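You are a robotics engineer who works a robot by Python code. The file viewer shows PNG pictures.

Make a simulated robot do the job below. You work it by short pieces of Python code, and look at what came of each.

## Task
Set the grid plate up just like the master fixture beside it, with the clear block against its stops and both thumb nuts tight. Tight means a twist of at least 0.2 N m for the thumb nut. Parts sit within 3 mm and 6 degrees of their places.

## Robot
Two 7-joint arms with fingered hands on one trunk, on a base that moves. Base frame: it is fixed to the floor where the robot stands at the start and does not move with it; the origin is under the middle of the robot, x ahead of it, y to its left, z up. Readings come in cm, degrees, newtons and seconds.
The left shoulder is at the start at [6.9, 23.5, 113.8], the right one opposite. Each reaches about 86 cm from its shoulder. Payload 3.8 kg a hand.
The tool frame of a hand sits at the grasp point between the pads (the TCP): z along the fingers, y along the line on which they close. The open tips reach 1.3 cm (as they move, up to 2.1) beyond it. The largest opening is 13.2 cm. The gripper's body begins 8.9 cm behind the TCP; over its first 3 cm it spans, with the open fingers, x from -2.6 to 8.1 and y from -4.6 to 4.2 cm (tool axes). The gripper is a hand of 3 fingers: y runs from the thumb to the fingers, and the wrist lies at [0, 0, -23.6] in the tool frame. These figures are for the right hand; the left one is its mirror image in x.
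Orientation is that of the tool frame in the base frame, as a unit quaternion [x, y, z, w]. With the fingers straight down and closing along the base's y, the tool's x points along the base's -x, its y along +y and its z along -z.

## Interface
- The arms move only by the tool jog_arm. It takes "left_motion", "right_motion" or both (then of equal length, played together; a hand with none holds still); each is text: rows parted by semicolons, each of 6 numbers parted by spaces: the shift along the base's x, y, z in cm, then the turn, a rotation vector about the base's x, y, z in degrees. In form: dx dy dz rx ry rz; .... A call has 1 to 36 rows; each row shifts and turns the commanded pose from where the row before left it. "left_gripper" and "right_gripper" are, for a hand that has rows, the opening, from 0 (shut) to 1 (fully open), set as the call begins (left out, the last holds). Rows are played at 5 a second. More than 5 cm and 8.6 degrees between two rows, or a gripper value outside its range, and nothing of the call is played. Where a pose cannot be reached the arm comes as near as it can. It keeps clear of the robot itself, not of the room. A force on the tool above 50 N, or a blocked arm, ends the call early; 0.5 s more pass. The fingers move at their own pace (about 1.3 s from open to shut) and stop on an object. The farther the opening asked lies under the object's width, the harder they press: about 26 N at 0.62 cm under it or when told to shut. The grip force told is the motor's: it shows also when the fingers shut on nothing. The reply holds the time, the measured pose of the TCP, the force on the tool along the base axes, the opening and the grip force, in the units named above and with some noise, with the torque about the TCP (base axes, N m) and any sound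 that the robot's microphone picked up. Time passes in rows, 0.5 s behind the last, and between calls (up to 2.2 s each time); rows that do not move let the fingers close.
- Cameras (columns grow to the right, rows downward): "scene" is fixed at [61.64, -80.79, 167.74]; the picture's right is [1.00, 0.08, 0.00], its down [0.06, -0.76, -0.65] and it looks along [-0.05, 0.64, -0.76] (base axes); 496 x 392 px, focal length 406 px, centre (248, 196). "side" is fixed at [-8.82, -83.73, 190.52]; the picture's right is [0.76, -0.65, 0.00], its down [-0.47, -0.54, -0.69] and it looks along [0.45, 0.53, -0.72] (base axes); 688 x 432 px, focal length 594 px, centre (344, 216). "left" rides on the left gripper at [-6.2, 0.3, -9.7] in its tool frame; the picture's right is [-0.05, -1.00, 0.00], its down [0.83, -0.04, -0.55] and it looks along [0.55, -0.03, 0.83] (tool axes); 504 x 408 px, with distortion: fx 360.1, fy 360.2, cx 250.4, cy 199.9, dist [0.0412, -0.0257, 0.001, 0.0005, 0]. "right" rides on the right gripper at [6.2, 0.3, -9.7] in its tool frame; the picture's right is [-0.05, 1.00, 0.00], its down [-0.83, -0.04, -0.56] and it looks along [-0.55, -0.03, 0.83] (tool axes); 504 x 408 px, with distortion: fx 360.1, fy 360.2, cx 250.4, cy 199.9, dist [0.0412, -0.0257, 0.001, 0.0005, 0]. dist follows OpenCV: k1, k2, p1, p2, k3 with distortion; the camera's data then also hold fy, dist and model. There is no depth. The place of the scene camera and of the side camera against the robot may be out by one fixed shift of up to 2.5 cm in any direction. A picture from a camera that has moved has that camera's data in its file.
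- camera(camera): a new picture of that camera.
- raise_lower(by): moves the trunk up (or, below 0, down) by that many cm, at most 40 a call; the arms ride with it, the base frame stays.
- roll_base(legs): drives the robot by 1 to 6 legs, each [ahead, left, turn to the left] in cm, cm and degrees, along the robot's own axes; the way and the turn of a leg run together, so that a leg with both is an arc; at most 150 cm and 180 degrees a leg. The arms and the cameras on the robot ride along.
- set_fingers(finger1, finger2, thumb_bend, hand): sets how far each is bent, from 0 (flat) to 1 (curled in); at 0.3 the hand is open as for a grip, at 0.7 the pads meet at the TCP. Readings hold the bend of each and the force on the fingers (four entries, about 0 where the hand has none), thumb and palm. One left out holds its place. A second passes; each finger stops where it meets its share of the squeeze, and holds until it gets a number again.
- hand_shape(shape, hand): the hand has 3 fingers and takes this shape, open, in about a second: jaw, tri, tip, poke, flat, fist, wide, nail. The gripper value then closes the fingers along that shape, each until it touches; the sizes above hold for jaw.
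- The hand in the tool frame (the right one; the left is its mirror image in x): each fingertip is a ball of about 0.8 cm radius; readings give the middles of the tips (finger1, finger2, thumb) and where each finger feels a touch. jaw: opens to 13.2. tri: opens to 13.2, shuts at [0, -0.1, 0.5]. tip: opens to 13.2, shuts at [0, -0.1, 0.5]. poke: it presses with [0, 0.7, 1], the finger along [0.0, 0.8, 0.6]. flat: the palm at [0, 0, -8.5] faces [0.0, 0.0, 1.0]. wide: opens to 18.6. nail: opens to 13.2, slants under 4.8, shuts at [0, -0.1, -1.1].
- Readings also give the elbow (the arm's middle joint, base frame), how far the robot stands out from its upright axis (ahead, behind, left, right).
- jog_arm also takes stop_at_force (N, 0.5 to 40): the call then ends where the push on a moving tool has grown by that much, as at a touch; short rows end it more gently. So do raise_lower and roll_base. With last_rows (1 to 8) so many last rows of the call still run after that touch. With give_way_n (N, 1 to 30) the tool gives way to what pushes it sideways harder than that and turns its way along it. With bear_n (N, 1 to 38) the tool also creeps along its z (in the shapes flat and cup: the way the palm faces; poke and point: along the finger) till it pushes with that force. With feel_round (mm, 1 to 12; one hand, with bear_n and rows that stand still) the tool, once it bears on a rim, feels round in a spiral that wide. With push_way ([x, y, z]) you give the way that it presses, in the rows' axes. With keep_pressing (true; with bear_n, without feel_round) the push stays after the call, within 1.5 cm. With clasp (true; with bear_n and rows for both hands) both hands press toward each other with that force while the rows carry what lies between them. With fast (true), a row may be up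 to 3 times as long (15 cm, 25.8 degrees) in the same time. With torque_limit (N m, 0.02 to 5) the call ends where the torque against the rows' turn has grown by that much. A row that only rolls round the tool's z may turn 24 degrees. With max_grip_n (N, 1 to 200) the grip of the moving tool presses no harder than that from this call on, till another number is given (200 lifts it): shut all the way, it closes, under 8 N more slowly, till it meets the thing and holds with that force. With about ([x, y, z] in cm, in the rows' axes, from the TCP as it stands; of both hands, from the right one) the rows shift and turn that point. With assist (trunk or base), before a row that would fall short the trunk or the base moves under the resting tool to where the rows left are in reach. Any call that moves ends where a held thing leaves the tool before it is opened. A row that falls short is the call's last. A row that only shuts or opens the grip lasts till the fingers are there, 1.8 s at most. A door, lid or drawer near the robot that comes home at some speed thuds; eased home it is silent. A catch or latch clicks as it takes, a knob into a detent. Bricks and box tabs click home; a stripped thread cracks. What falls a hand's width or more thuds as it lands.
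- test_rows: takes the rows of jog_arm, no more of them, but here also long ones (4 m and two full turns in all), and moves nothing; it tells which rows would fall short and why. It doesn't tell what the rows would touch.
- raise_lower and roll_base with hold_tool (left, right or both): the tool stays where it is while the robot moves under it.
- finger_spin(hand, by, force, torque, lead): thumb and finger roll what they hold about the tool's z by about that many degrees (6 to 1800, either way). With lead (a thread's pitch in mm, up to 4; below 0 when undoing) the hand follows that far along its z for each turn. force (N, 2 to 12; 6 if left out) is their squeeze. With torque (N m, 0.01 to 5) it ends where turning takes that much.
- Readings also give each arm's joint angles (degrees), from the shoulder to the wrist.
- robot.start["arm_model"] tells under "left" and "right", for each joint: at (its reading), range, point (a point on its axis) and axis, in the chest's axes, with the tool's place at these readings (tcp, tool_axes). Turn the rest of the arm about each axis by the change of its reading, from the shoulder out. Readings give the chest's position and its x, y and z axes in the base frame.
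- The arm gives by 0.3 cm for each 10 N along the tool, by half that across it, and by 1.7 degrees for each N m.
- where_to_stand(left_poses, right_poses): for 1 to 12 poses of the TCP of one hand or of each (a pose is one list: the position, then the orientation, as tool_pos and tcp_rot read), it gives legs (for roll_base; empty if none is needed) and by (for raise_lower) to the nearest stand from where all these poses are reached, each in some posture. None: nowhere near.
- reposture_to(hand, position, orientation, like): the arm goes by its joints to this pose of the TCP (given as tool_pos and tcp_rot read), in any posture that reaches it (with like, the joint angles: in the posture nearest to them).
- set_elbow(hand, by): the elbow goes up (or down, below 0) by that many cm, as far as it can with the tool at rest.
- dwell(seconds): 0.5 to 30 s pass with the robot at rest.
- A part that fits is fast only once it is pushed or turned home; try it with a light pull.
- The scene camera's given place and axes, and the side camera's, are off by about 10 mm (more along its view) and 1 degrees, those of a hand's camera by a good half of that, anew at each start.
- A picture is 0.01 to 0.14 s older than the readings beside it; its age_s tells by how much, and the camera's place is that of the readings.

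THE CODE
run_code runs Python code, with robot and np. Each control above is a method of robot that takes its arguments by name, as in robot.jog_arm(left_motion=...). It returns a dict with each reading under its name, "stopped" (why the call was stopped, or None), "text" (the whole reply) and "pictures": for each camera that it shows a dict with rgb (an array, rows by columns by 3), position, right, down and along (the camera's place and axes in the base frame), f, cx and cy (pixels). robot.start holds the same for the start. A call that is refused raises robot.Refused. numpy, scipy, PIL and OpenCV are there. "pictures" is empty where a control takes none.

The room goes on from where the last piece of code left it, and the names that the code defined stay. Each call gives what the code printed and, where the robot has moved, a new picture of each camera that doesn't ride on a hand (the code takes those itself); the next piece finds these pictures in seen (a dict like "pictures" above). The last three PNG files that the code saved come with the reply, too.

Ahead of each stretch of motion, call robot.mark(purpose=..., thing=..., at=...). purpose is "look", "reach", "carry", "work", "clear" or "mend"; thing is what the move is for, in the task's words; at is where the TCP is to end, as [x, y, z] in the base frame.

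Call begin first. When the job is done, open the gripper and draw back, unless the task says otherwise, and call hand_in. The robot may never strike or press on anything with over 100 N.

Request:
begin()

```text
The code runs in /workdir/runs/start0.
t: 0.0
left_tool_pos: [50.64, -0.75, 98.67]
left_tcp_rot: [0.001, 1.0, -0.001, 0.0]
left_contact_force: [0.7, 1.1, 0.5]
left_torque: [0.0, 0.04, 0.0]
left_gripper_width: 13.21
left_grip_force: 0.0
left_shape: jaw
left_bend: [0.3, 0.3, 0.3]
left_finger forces: [0.0, 0.0, 0.1, 0.1, 0.0, 0.0]
left_fingertips: [[-1.17, 7.44, 0.49], [1.25, 7.37, 0.46], [0.0, -7.59, 0.38]]
left_joint angles: [106.7, 32.0, -58.1, 82.0, -92.0, 105.0, -17.6]
left_elbow: [39.13, 26.09, 114.71]
right_tool_pos: [37.75, -39.89, 111.68]
right_tcp_rot: [0.0, 1.0, 0.0, 0.0]
right_contact_force: [0.0, 0.3, -0.1]
right_torque: [-0.01, -0.01, 0.0]
right_gripper_width: 13.18
right_grip_force: 0.1
right_shape: jaw
right_bend: [0.3, 0.3, 0.3]
right_finger forces: [0.0, 0.0, 0.1, 0.1, 0.0, 0.0]
right_fingertips: [[1.18, 7.4, 0.5], [-1.18, 7.4, 0.5], [-0.03, -7.41, 0.45]]
right_joint angles: [28.2, 135.7, -0.6, 104.0, -45.0, 86.7, 107.6]
right_elbow: [8.39, -46.68, 135.0]
trunk travel left (down, up): [-42.5, 5.7]
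robot x, y, heading: [-0.23, -0.26, -0.1]
stands out: [59.4, 28.0, 32.8, 54.5]
chest position: [2.33, 0.08, 112.88]
chest axes: [[0.9395, 0.0, -0.3425], [0.0, 1.0, 0.0], [0.3425, 0.0, 0.9395]]
at 0 s; pictures: scene, side
```

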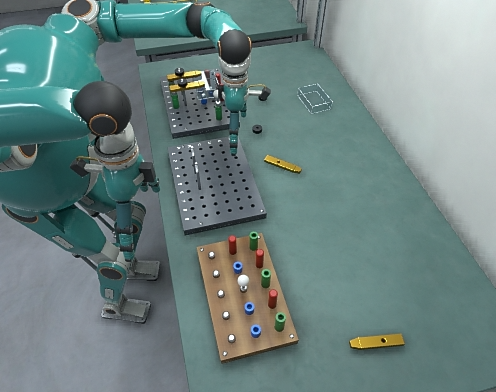

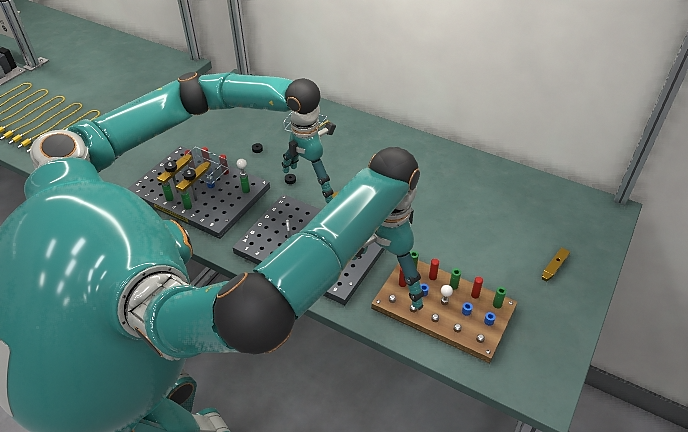

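```python
import numpy as np, cv2, json
from PIL import Image
print(robot.start.keys())
print({k:(v if k!='pictures' else None) for k,v in robot.start.items()})
P={}
for c in ['scene','side','left','right']:
    r=robot.camera(camera=c)
    print(r.keys(), r['text'])
    P[c]=r['pictures'][c]
    print({k:v for k,v in P[c].items() if k!='rgb'})
def save(img,name,s=2,box=None):
    if isinstance(img,dict): img=img['rgb']
    im=Image.fromarray(np.asarray(img).astype(np.uint8))
    if box: im=im.crop(box)
    im=im.resize((int(im.width*s),int(im.height*s)),Image.LANCZOS)
    im.save(name)
save(P['left'],'l.png',2)
save(P['right'],'r.png',2)
save(P['side'],'s.png',5,(120,120,330,260))
```

```text
dict_keys(['stopped', 'text', 't', 'left_tool_pos', 'left_tcp_rot', 'left_contact_force', 'left_torque', 'left_gripper_width', 'left_grip_force', 'left_shape', 'left_bend', 'left_finger forces', 'left_fingertips', 'left_joint angles', 'left_elbow', 'right_tool_pos', 'right_tcp_rot', 'right_contact_force', 'right_torque', 'right_gripper_width', 'right_grip_force', 'right_shape', 'right_bend', 'right_finger forces', 'right_fingertips', 'right_joint angles', 'right_elbow', 'trunk travel left (down, up)', 'robot x, y, heading', 'stands out', 'chest position', 'chest axes', 'pictures', 'arm_model'])
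{'stopped': None, 'text': 't: 0.0\nleft_tool_pos: [50.64, -0.75, 98.67]\nleft_tcp_rot: [0.001, 1.0, -0.001, 0.0]\nleft_contact_force: [0.7, 1.1, 0.5]\nleft_torque: [0.0, 0.04, 0.0]\nleft_gripper_width: 13.21\nleft_grip_force: 0.0\nleft_shape: jaw\nleft_bend: [0.3, 0.3, 0.3]\nleft_finger forces: [0.0, 0.0, 0.1, 0.1, 0.0, 0.0]\nleft_fingertips: [[-1.17, 7.44, 0.49], [1.25, 7.37, 0.46], [0.0, -7.59, 0.38]]\nleft_joint angles: [106.7, 32.0, -58.1, 82.0, -92.0, 105.0, -17.6]\nleft_elbow: [39.13, 26.09, 114.71]\nright_tool_pos: [37.75, -39.89, 111.68]\nright_tcp_rot: [0.0, 1.0, 0.0, 0.0]\nright_contact_force: [0.0, 0.3, -0.1]\nright_torque: [-0.01, -0.01, 0.0]\nright_gripper_width: 13.18\nright_grip_force: 0.1\nright_shape: jaw\nright_bend: [0.3, 0.3, 0.3]\nright_finger forces: [0.0, 0.0, 0.1, 0.1, 0.0, 0.0]\nright_fingertips: [[1.18, 7.4, 0.5], [-1.18, 7.4, 0.5], [-0.03, -7.41, 0.45]]\nright_joint angles: [28.2, 135.7, -0.6, 104.0, -45.0, 86.7, 107.6]\nright_elbow: [8.39, -46.68, 135.0]\ntrunk travel left (down, up): [-42.5, 5.7]\nrobot x, y, heading: [-0.23, -0.26, -0.1]\nstands out: [59.4, 28.0, 32.8, 54.5]\nchest position: [2.33, 0.08, 112.88]\nchest axes: [[0.9395, 0.0, -0.3425], [0.0, 1.0, 0.0], [0.3425, 0.0, 0.9395]]', 't': 0.0, 'left_tool_pos': [50.64, -0.75, 98.67], 'left_tcp_rot': [0.001, 1.0, -0.001, 0.0], 'left_contact_force': [0.7, 1.1, 0.5], 'left_torque': [0.0, 0.04, 0.0], 'left_gripper_width': 13.21, 'left_grip_force': 0.0, 'left_shape': 'jaw', 'left_bend': [0.3, 0.3, 0.3], 'left_finger forces': [0.0, 0.0, 0.1, 0.1, 0.0, 0.0], 'left_fingertips': [[-1.17, 7.44, 0.49], [1.25, 7.37, 0.46], [0.0, -7.59, 0.38]], 'left_joint angles': [106.7, 32.0, -58.1, 82.0, -92.0, 105.0, -17.6], 'left_elbow': [39.13, 26.09, 114.71], 'right_tool_pos': [37.75, -39.89, 111.68], 'right_tcp_rot':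 [0.0, 1.0, 0.0, 0.0], 'right_contact_force': [0.0, 0.3, -0.1], 'right_torque': [-0.01, -0.01, 0.0], 'right_gripper_width': 13.18, 'right_grip_force': 0.1, 'right_shape': 'jaw', 'right_bend': [0.3, 0.3, 0.3], 'right_finger forces': [0.0, 0.0, 0.1, 0.1, 0.0, 0.0], 'right_fingertips': [[1.18, 7.4, 0.5], [-1.18, 7.4, 0.5], [-0.03, -7.41, 0.45]], 'right_joint angles': [28.2, 135.7, -0.6, 104.0, -45.0, 86.7, 107.6], 'right_elbow': [8.39, -46.68, 135.0], 'trunk travel left (down, up)': [-42.5, 5.7], 'robot x, y, heading': [-0.23, -0.26, -0.1], 'stands out': [59.4, 28.0, 32.8, 54.5], 'chest position': [2.33, 0.08, 112.88], 'chest axes': [[0.9395, 0.0, -0.3425], [0.0, 1.0, 0.0], [0.3425, 0.0, 0.9395]], 'pictures': None, 'arm_model': {'left': {'at': [106.7, 32.04, -58.11, 82.02, -91.96, 104.98, -17.64], 'range': [[-66.0, 170.0], [-23.0, 147.0], [-147.0, 147.0], [2.0, 144.0], [-164.0, 164.0], [-115.0, 115.0], [-172.0, 172.0]], 'point': [[2.0, 17.39, 0.0], [3.95, 23.51, 2.51], [12.91, 25.09, 5.81], [33.97, 25.95, 14.39], [38.42, 18.05, 18.56], [42.16, -0.57, 25.54], [44.04, -0.58, 20.37]], 'axis': [[0.0, -0.9553, -0.2955], [-0.2873, -0.2831, 0.9151], [-0.9258, -0.1628, -0.341], [0.3736, -0.259, -0.8907], [-0.1847, 0.9202, -0.3451], [0.8957, 0.3021, 0.3263], [-0.343, 0.0026, 0.9393]], 'slides': [False, False, False, False, False, False, False], 'tcp': [50.26, -0.63, 3.34], 'tool_axes': [[-0.9393, 0.001, -0.343], [0.0018, 1.0, -0.0021], [0.343, -0.0026, -0.9393]]}, 'right': {'at': [28.17, 135.68, -0.57, 103.97, -45.03, 86.71, 107.58], 'range': [[-66.0, 170.0], [-23.0, 147.0], [-147.0, 147.0], [2.0, 144.0], [-164.0, 164.0], [-115.0, 115.0], [-172.0, 172.0]], 'point': [[2.0, -17.39, 0.0], [2.96, -24.22, 0.23], [0.79, -31.14, 6.63], [-1.68, -46.89, 22.87], [7.01, -45.98, 27.68], [25.51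, -39.88, 33.19], [27.39, -39.88, 28.02]], 'axis': [[0.0, -0.9553, 0.2955], [-0.8816, -0.1395, -0.451], [-0.2252, -0.7154, 0.6614], [-0.4061, 0.686, 0.6037], [0.9138, 0.3014, 0.2722], [-0.2836, 0.9533, -0.1035], [0.3427, 0.0, -0.9394]], 'slides': [False, False, False, False, False, False, False], 'tcp': [33.6, -39.88, 10.99], 'tool_axes': [[-0.9394, 0.0001, -0.3427], [0.0001, 1.0, 0.0], [0.3427, 0.0, -0.9394]]}}}
dict_keys(['stopped', 'text', 'taken', 'pictures']) taken
{'position': array([ 61.64, -80.79, 167.74]), 'right': array([0.997 , 0.0777, 0.    ]), 'down': array([ 0.0593, -0.7612, -0.6458]), 'along': array([-0.0502,  0.6438, -0.7635]), 'f': 406.1, 'cx': 248.0, 'cy': 196.0, 'age_s': 0.06}
dict_keys(['stopped', 'text', 'taken', 'pictures']) taken
{'position': array([ -8.82, -83.73, 190.52]), 'right': array([ 0.7569, -0.6535,  0.    ]), 'down': array([-0.4703, -0.5447, -0.6944]), 'along': array([ 0.4538,  0.5256, -0.7196]), 'f': 593.5, 'cx': 344.0, 'cy': 216.0, 'age_s': 0.075}
dict_keys(['stopped', 'text', 'taken', 'pictures']) taken
{'position': array([ 56.93,  -0.29, 108.39]), 'right': array([ 0.0507, -0.9987,  0.004 ]), 'down': array([-0.8309, -0.04  ,  0.555 ]), 'along': array([-0.5542, -0.0314, -0.8319]), 'f': 360.1, 'cx': 250.4, 'cy': 199.9, 'fy': 360.2, 'dist': array([ 0.0412, -0.0257,  0.001 ,  0.0005,  0.    ]), 'model': 'radial', 'age_s': 0.025}
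dict_keys(['stopped', 'text', 'taken', 'pictures']) taken
{'position': array([ 31.3 , -39.47, 121.29]), 'right': array([5.250e-02, 9.986e-01, 4.000e-04]), 'down': array([ 0.8299, -0.0439,  0.5562]), 'along': array([ 0.5554, -0.0288, -0.8311]), 'f': 360.1, 'cx': 250.4, 'cy': 199.9, 'fy': 360.2, 'dist': array([ 0.0412, -0.0257,  0.001 ,  0.0005,  0.    ]), 'model': 'radial', 'age_s': 0.044}
at 0 s; pictures: l.png, r.png, s.png
```

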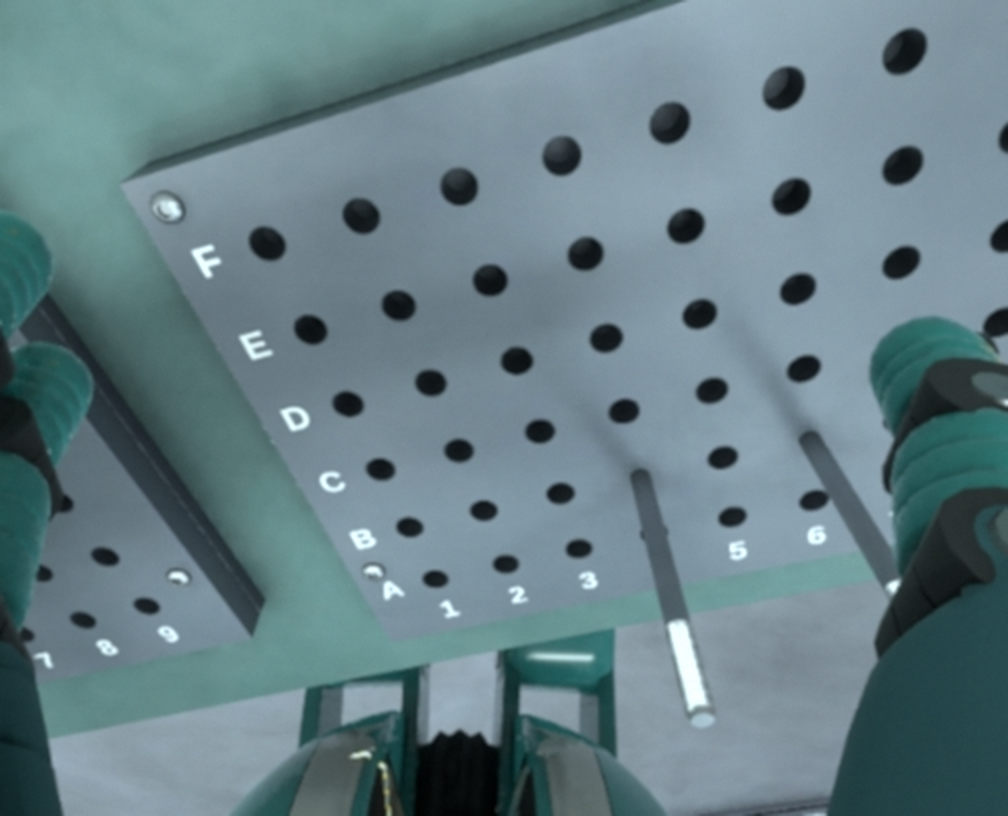

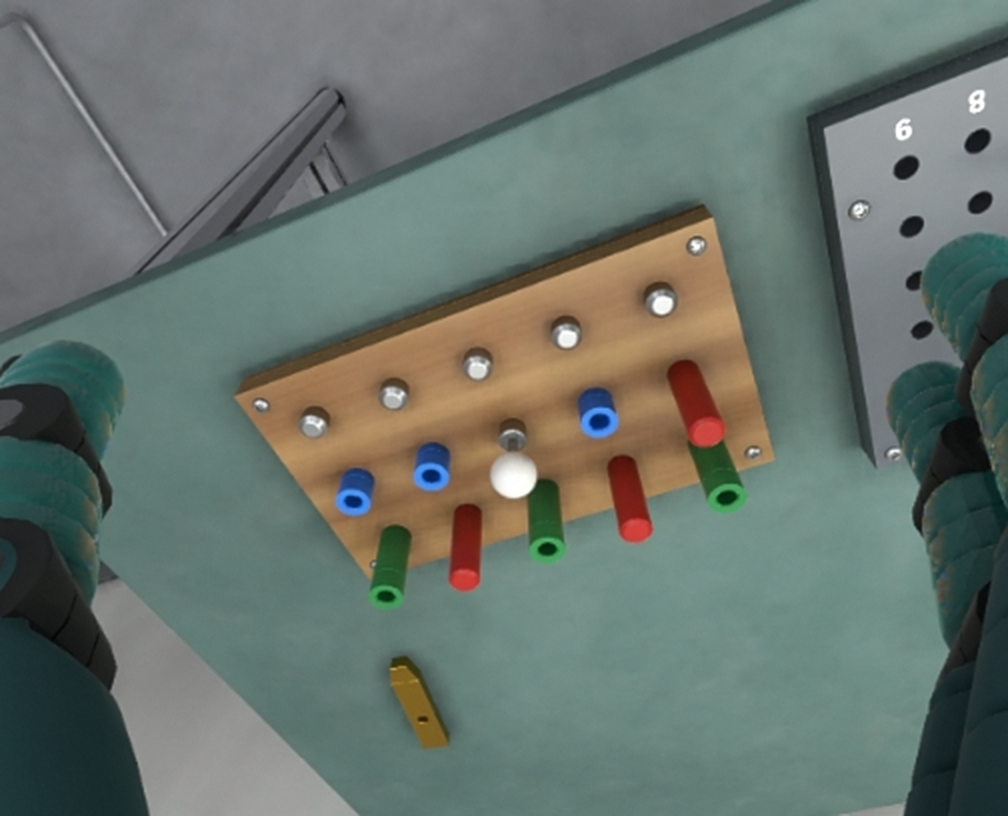

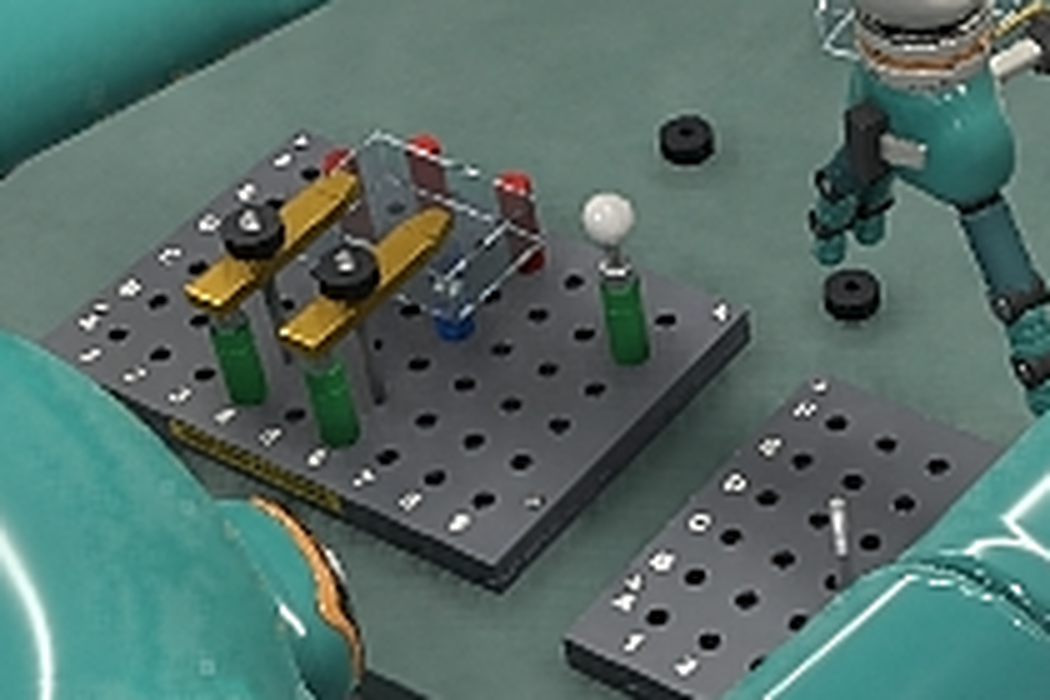

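```python
def avg(c,n=8):
    ims=[]
    for i in range(n):
        p=robot.camera(camera=c)['pictures'][c]; ims.append(p['rgb'].astype(float))
    p=dict(p); p['rgb']=np.mean(ims,0).round().astype(np.uint8); return p
S0={c:avg(c) for c in ['scene','side','left','right']}
import pickle; pickle.dump(S0,open('S0.pkl','wb'))
save(S0['scene'],'a.png',9,(150,55,280,150))
save(S0['side'],'b.png',8,(130,135,280,245))
save(S0['scene'],'c.png',3,(130,40,430,380))
```

```text
at 0 s; pictures: a.png, b.png, c.png
```

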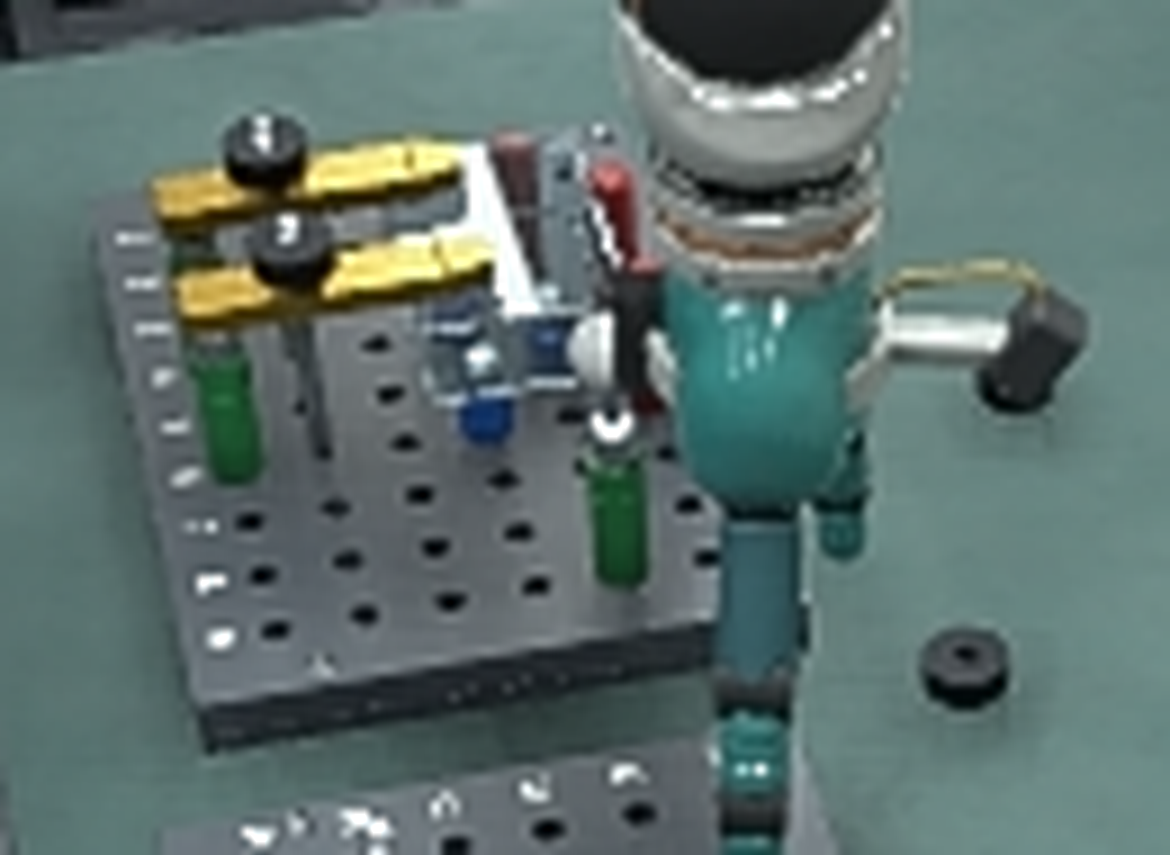

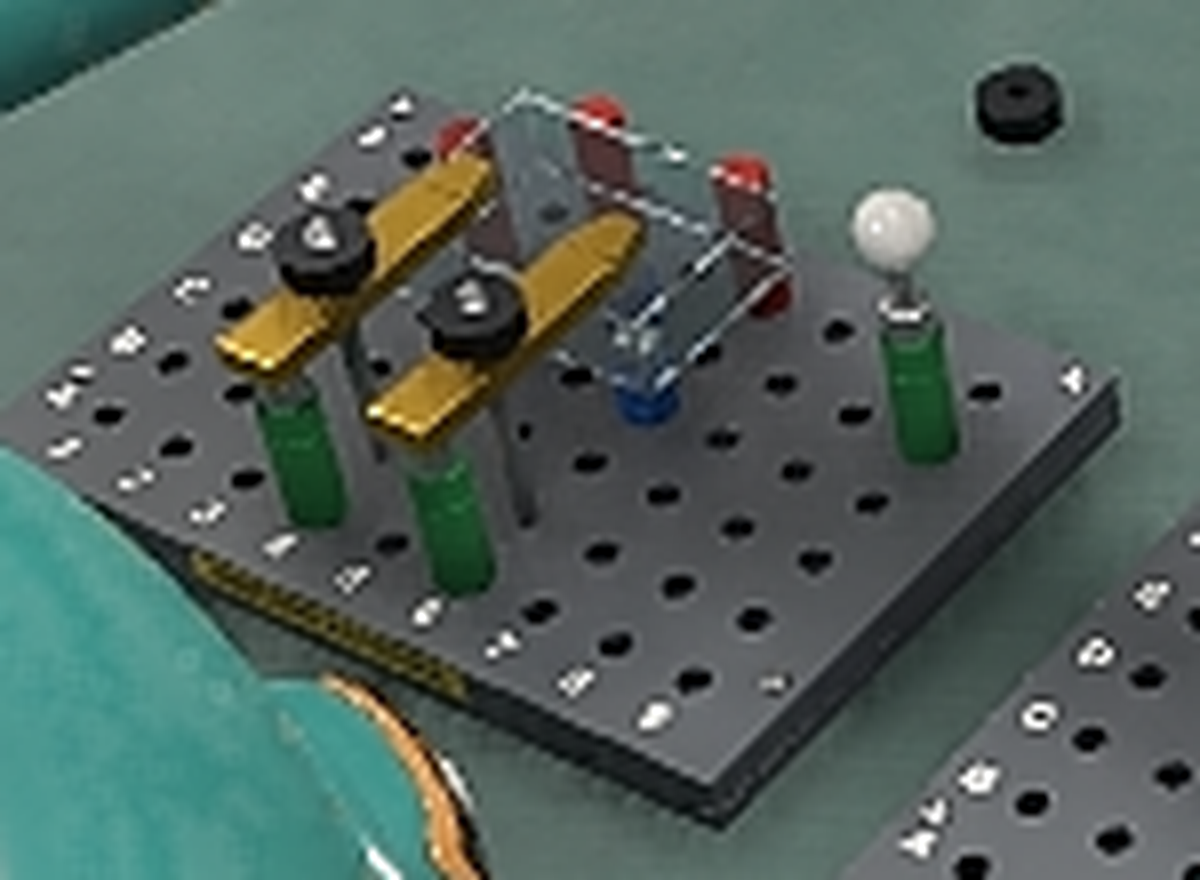

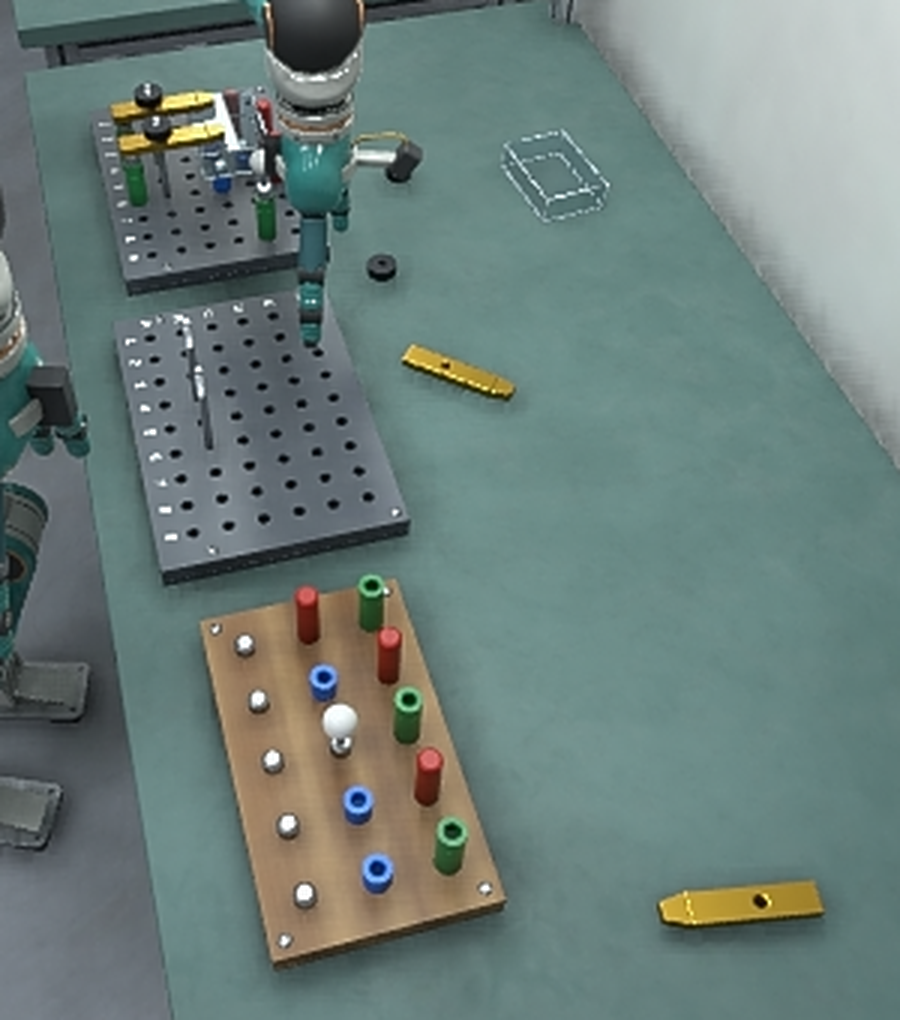

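```python
from scipy.spatial.transform import Rotation as Rot
from scipy.optimize import least_squares
from scipy import ndimage as ndi
def camR(p):
    R=np.array([p['right'],p['down'],p['along']],float)
    U,_,Vt=np.linalg.svd(R); return U@Vt
def Kd(p):
    return np.array([[p['f'],0,p['cx']],[0,p.get('fy',p['f']),p['cy']],[0,0,1.]]), np.array(p.get('dist',np.zeros(5)),float)
def proj(p,X):
    X=np.atleast_2d(np.array(X,float)); K,d=Kd(p)
    Xc=(X-p['position'])@camR(p).T
    uv,_=cv2.projectPoints(Xc.reshape(-1,1,3),np.zeros(3),np.zeros(3),K,d)
    return uv.reshape(-1,2)
def ray(p,uv):
    K,d=Kd(p); uv=np.array(uv,float).reshape(-1,1,2)
    n=cv2.undistortPoints(uv,K,d).reshape(-1,2)
    v=np.c_[n,np.ones(len(n))]@camR(p); return v/np.linalg.norm(v,axis=1,keepdims=True)
def onz(p,uv,z):
    v=ray(p,uv); t=(z-p['position'][2])/v[:,2]; return p['position']+v*t[:,None]
def tri(obs):
    A=np.zeros((3,3));b=np.zeros(3)
    for p,uv in obs:
        v=ray(p,uv)[0]; M=np.eye(3)-np.outer(v,v); A+=M; b+=M@p['position']
    X=np.linalg.solve(A,b); return X,[np.round(proj(p,X)[0]-uv,1) for p,uv in obs]
def darkblob(p,uv,r=8):
    g=p['rgb'].astype(float).mean(2); u,v=int(round(uv[0])),int(round(uv[1]))
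    if u-r<0 or v-r<0 or u+r>=g.shape[1] or v+r>=g.shape[0]: return None
    w=g[v-r:v+r+1,u-r:u+r+1]
    bg=np.median(np.r_[w[0],w[-1],w[:,0],w[:,-1]]); mn=w[r//2:-(r//2),r//2:-(r//2)].min()
    if mn>0.6*bg: return None
    a=np.clip((bg-w)/(bg-mn),0,1); lab,n=ndi.label(a>0.35)
    if n==0: return None
    cs=ndi.center_of_mass(a,lab,range(1,n+1)); k=np.argmin([np.hypot(c[0]-r,c[1]-r) for c in cs])+1
    m=lab==k
    if m[0].any() or m[-1].any() or m[:,0].any() or m[:,-1].any(): return None
    m=ndi.binary_dilation(m); a=np.clip(a*m/0.6,0,1)
    c=ndi.center_of_mass(a); return np.array([u-r+c[1],v-r+c[0]])
L=S0['left']
seed={(5,1):(267,243),(5,7):(904,50),(0,1):(435,579),(0,6):(814,500),(2,3):(540,431),(4,1):(311,329)}
H,_=cv2.findHomography(np.array([[k[0],k[1]] for k in seed],float),np.array(list(seed.values()),float)/2)
obsL={}
for i in range(6):
    for j in range(1,10):
        q=H@[i,j,1]; b=darkblob(L,q[:2]/q[2],17 if i>3 else 13)
        if b is not None and np.linalg.norm(b-q[:2]/q[2])<3: obsL[(i,j)]=b
print(len(obsL))
def grid(par,ij,pitch=None):
    x,y,z,th,pt=par; ij=np.array(ij,float).reshape(-1,2)
    a=np.array([np.cos(th),np.sin(th),0]); b=np.array([np.sin(th),-np.cos(th),0])
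    return np.array([x,y,z])+pt*(ij[:,:1]*a+(ij[:,1:]-1)*b)
ks=list(obsL)
for pt in [2.5,3.0]:
    f=lambda v:(proj(L,grid([*v,pt],ks))-np.array([obsL[k] for k in ks])).ravel()
    s=least_squares(f,[33,3,85,0.2]); print(pt,s.x,np.degrees(s.x[3]),np.std(s.fun))
    print(proj(S0['scene'],grid([*s.x,pt],[(0,1),(0,9),(5,9)])),proj(S0['side'],grid([*s.x,pt],[(0,1),(5,1)])))
save(S0['scene'],'a.png',9,(160,130,280,240))
save(S0['side'],'b.png',7,(225,185,395,310))
```

```text
35
2.5 [38.15459787  0.94889185 91.32009607  0.33770797] 19.34924162157533 0.1162348953678406
[[186.21888118 144.3569977 ]
 [199.42556475 198.01689694]
 [248.63162005 188.184752  ]] [[258.42703352 218.89534525]
 [288.3854653  186.75133516]]
3.0 [34.39951744  1.19667022 87.90611529  0.33770797] 19.349241620304614 0.116234895471058
[[174.66494246 152.0096258 ]
 [188.71207896 217.25157979]
 [247.51683702 205.08677446]] [[246.06246075 236.07521348]
 [282.1881745  197.07369453]]
at 0 s; pictures: a.png, b.png
```

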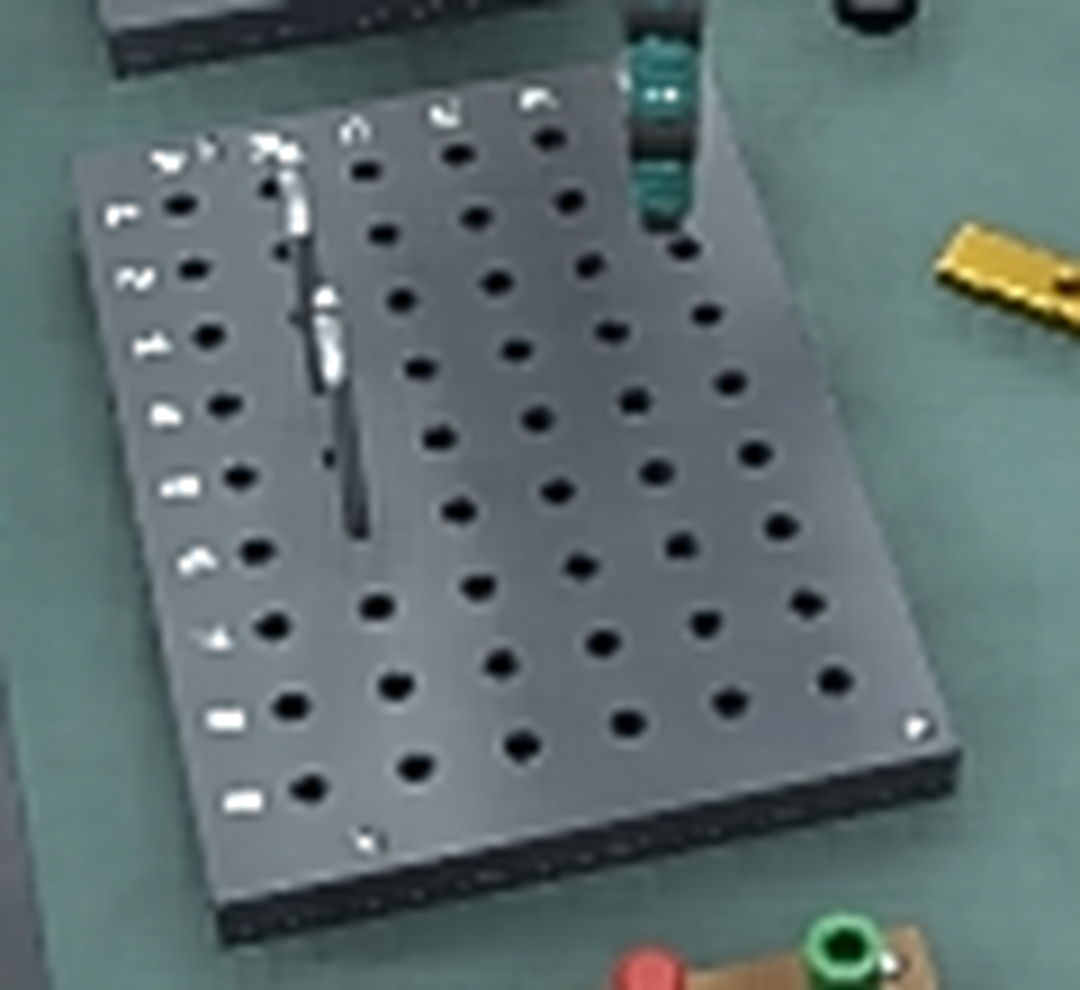

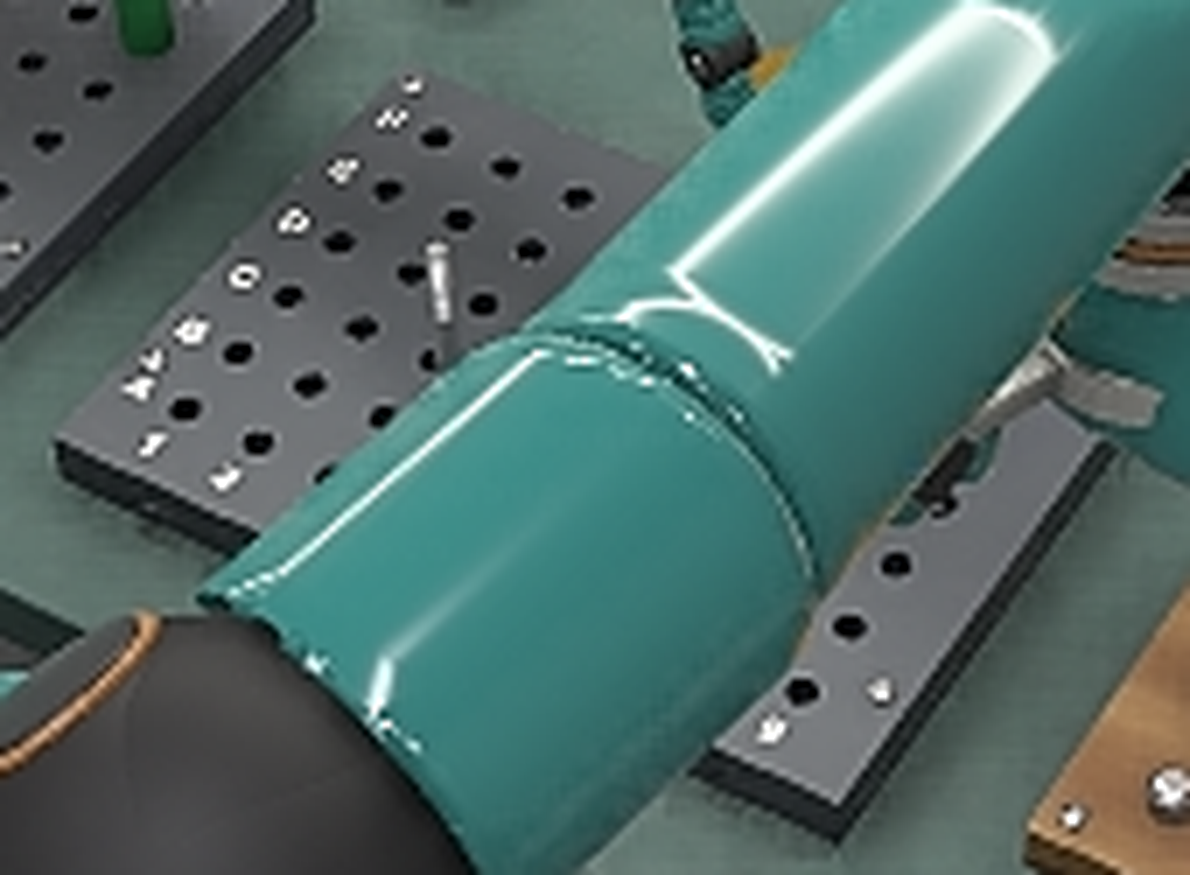

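```python
def autoobs(p,seed,r,tol=1.5):
    H,_=cv2.findHomography(np.array(list(seed),float),np.array(list(seed.values()),float))
    o={}
    for i in range(6):
        for j in range(1,10):
            q=H@[i,j,1]; q=q[:2]/q[2]; b=darkblob(p,q,r)
            if b is not None and np.linalg.norm(b-q)<tol: o[(i,j)]=b
    return o
cv=lambda box,s,d:{k:(box[0]+v[0]/s-.5,box[1]+v[1]/s-.5) for k,v in d.items()}
oSc=autoobs(S0['scene'],cv((160,130),9,{(0,1):(180,205),(0,9):(309,789),(5,9):(834,681),(4,1):(549,138),(5,4):(706,314)}),4,0.8)
oSd=autoobs(S0['side'],cv((225,185),7,{(0,1):(185,409),(5,1):(436,137),(5,3):(579,197),(0,9):(802,691),(2,9):(896,564),(0,2):(258,443)}),5,0.8)
mSd=autoobs(S0['side'],cv((130,135),8,{(0,1):(107,415),(0,9):(694,680),(5,9):(985,391),(5,1):(416,158),(3,9):(871,503),(0,5):(392,544)}),5,0.8)
mSc=autoobs(S0['scene'],cv((150,55),9,{(0,9):(275,629),(0,7):(249,521),(3,9):(536,585),(5,8):(687,504),(2,4):(375,344),(2,6):(404,442)}),4,0.8)
oR={(0,9):darkblob(S0['right'],(453,83),10),(0,8):darkblob(S0['right'],(489,70),10),(1,9):darkblob(S0['right'],(455.5,113),10),(1,8):darkblob(S0['right'],(490,101),10)}
print(len(oSc),len(oSd),len(mSd),len(mSc),oR)
def corr(p,c):
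    q=dict(p); R=Rot.from_rotvec(c[3:6]).as_matrix()
    q['position']=p['position']+c[:3]
    for k in ['right','down','along']: q[k]=R@p[k]
    return q
def res(v):
    pl=[*v[0:4],3.0]; ms=[v[4],v[5],v[2],v[6],3.0]
    cs={c:corr(S0[c],v[7+6*i:13+6*i]) for i,c in enumerate(['scene','side','left','right'])}
    r=[]
    for c,o,g in [('scene',oSc,pl),('side',oSd,pl),('left',obsL,pl),('right',oR,pl),('scene',mSc,ms),('side',mSd,ms)]:
        k=list(o); r.append((proj(cs[c],grid(g,k))-np.array([o[x] for x in k])).ravel()/0.25)
    for i,(a,b) in enumerate([(1.5,1),(1.5,1),(.3,.4),(.3,.4)]):
        r.append(v[7+6*i:10+6*i]/a); r.append(np.degrees(v[10+6*i:13+6*i])/b)
    return np.concatenate(r)
v0=np.r_[34.4,1.2,87.9,.338,25,30,.3,np.zeros(24)]
s=least_squares(res,v0,loss='soft_l1'); v=s.x; print(v[:7],np.degrees(v[[3,6]]),np.std(s.fun))
for i in range(4): print(v[7+6*i:10+6*i].round(2),np.degrees(v[10+6*i:13+6*i]).round(2))
CC={c:v[7+6*i:13+6*i] for i,c in enumerate(['scene','side','left','right'])}
C0={c:corr(S0[c],CC[c]) for c in CC}
PL=[*v[:4],3.0]; MS=[v[4],v[5],v[2],v[6],3.0]
def annot(p,name,s,box,pts,labels=None,col=(255,0,255)):
    from PIL import ImageDraw
    im=Image.fromarray(p['rgb']).crop(box); im=im.resize((int(im.width*s),int(im.height*s)),Image.BICUBIC); d=ImageDraw.Draw(im)
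    if len(pts):
        uv=proj(p,pts)
        for i,q in enumerate(uv):
            x,y=(q[0]+.5-box[0])*s,(q[1]+.5-box[1])*s
            d.line([x-4,y,x+4,y],fill=col); d.line([x,y-4,x,y+4],fill=col)
            if labels: d.text((x+4,y+2),labels[i],fill=(255,255,0))
    im.save(name)
allk=[(i,j) for i in range(6) for j in range(1,10)]; labs=['ABCDEF'[i]+str(j) for i,j in allk]
annot(C0['side'],'a.png',8,(130,135,280,245),grid(MS,allk),labs)
annot(C0['scene'],'b.png',9,(150,55,280,150),grid(MS,allk),labs)
```

```text
47 21 29 18 {(0, 9): array([452.65500765,  83.30954683]), (0, 8): array([488.42005132,  70.25423904]), (1, 9): array([455.37873001, 112.92485421]), (1, 8): array([489.61372587, 100.88749761])}
[34.22564981  1.16587959 87.92299311  0.3364399  24.20765533 35.81191781
  0.33777674] [19.27658641 19.35318135] 0.4470219522750727
[-1.23 -0.32  0.97] [-0.24  0.03  0.06]
[-0.35 -0.72  0.88] [ 0.76 -0.06  0.28]
[-0.11 -0.07 -0.03] [ 0.01  0.18 -0.1 ]
[ 0.18  0.11 -0.04] [ 0.05 -0.2   0.02]
at 0 s; pictures: a.png, b.png
```

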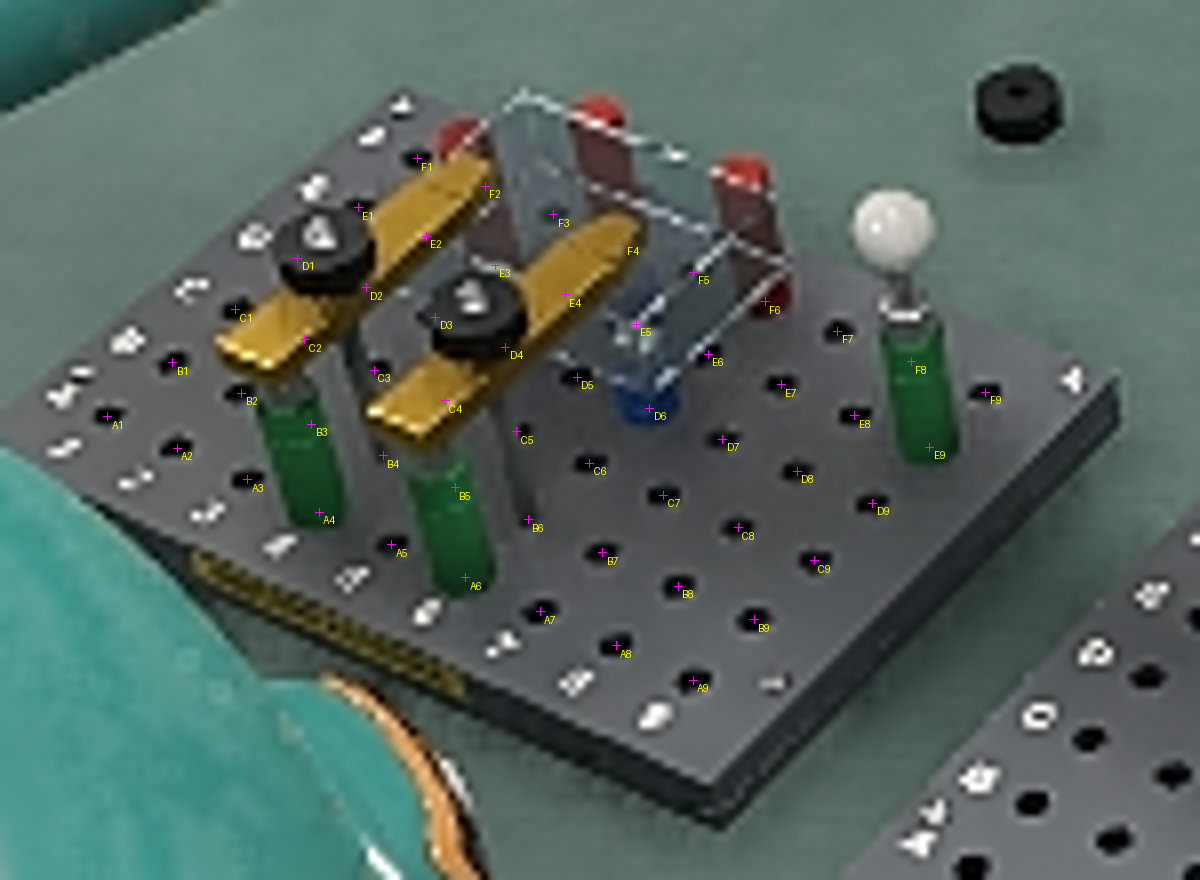

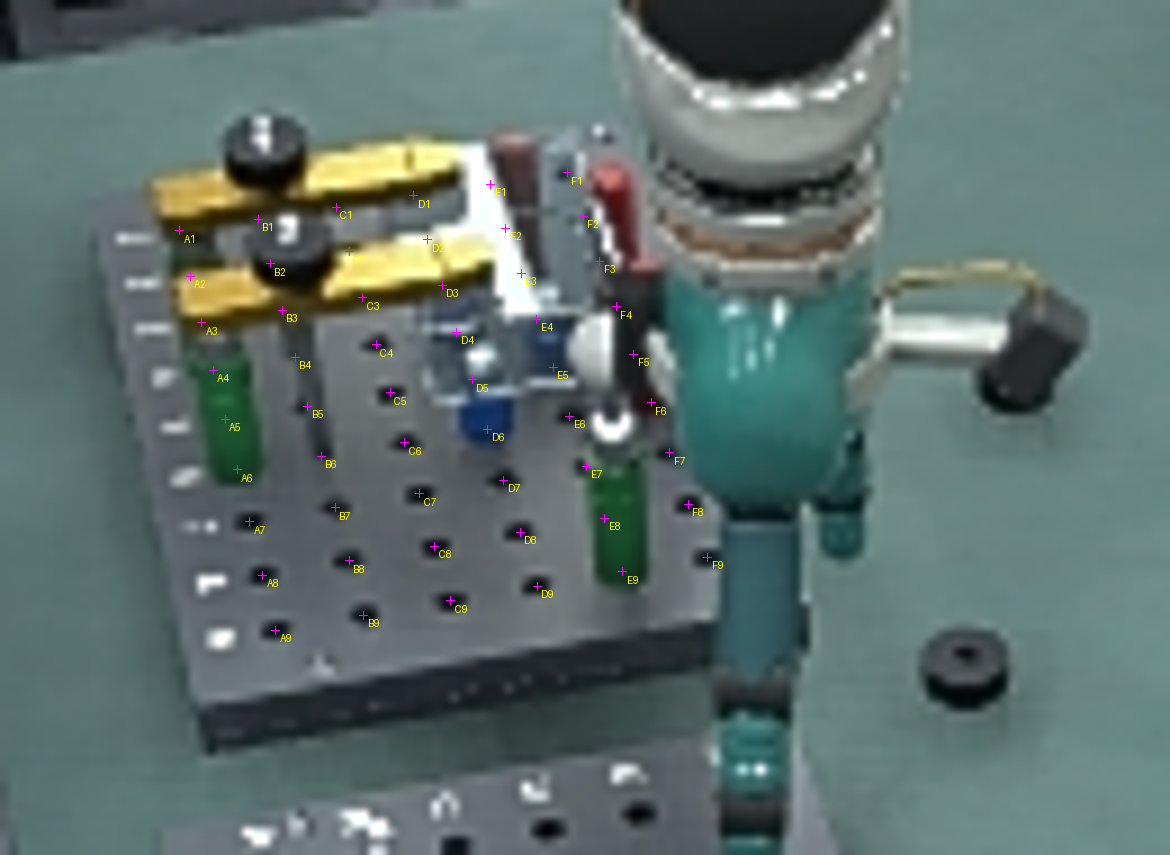

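```python
save(S0['right'],'a.png',4,(110,95,400,320))
save(S0['scene'],'b.png',8,(190,225,305,365))
save(S0['side'],'c.png',7,(365,245,525,365))
print(tri([(C0['left'],(350.5,359)),(C0['scene'],(160+289/9-.5,130+177/9-.5)),(C0['side'],(225+437/7-.5,185+248/7-.5))]), grid(PL,[(1,4),(1,6)]))
```

```text
(array([40.02089391, -6.46458323, 97.33243099]), [array([ 1.8, -3. ]), array([-0. , -1.6]), array([0.3, 1.2])]) [[ 40.02861579  -6.33915777  87.92299311]
 [ 42.00938791 -12.00277338  87.92299311]]
at 0 s; pictures: a.png, b.png, c.png
```

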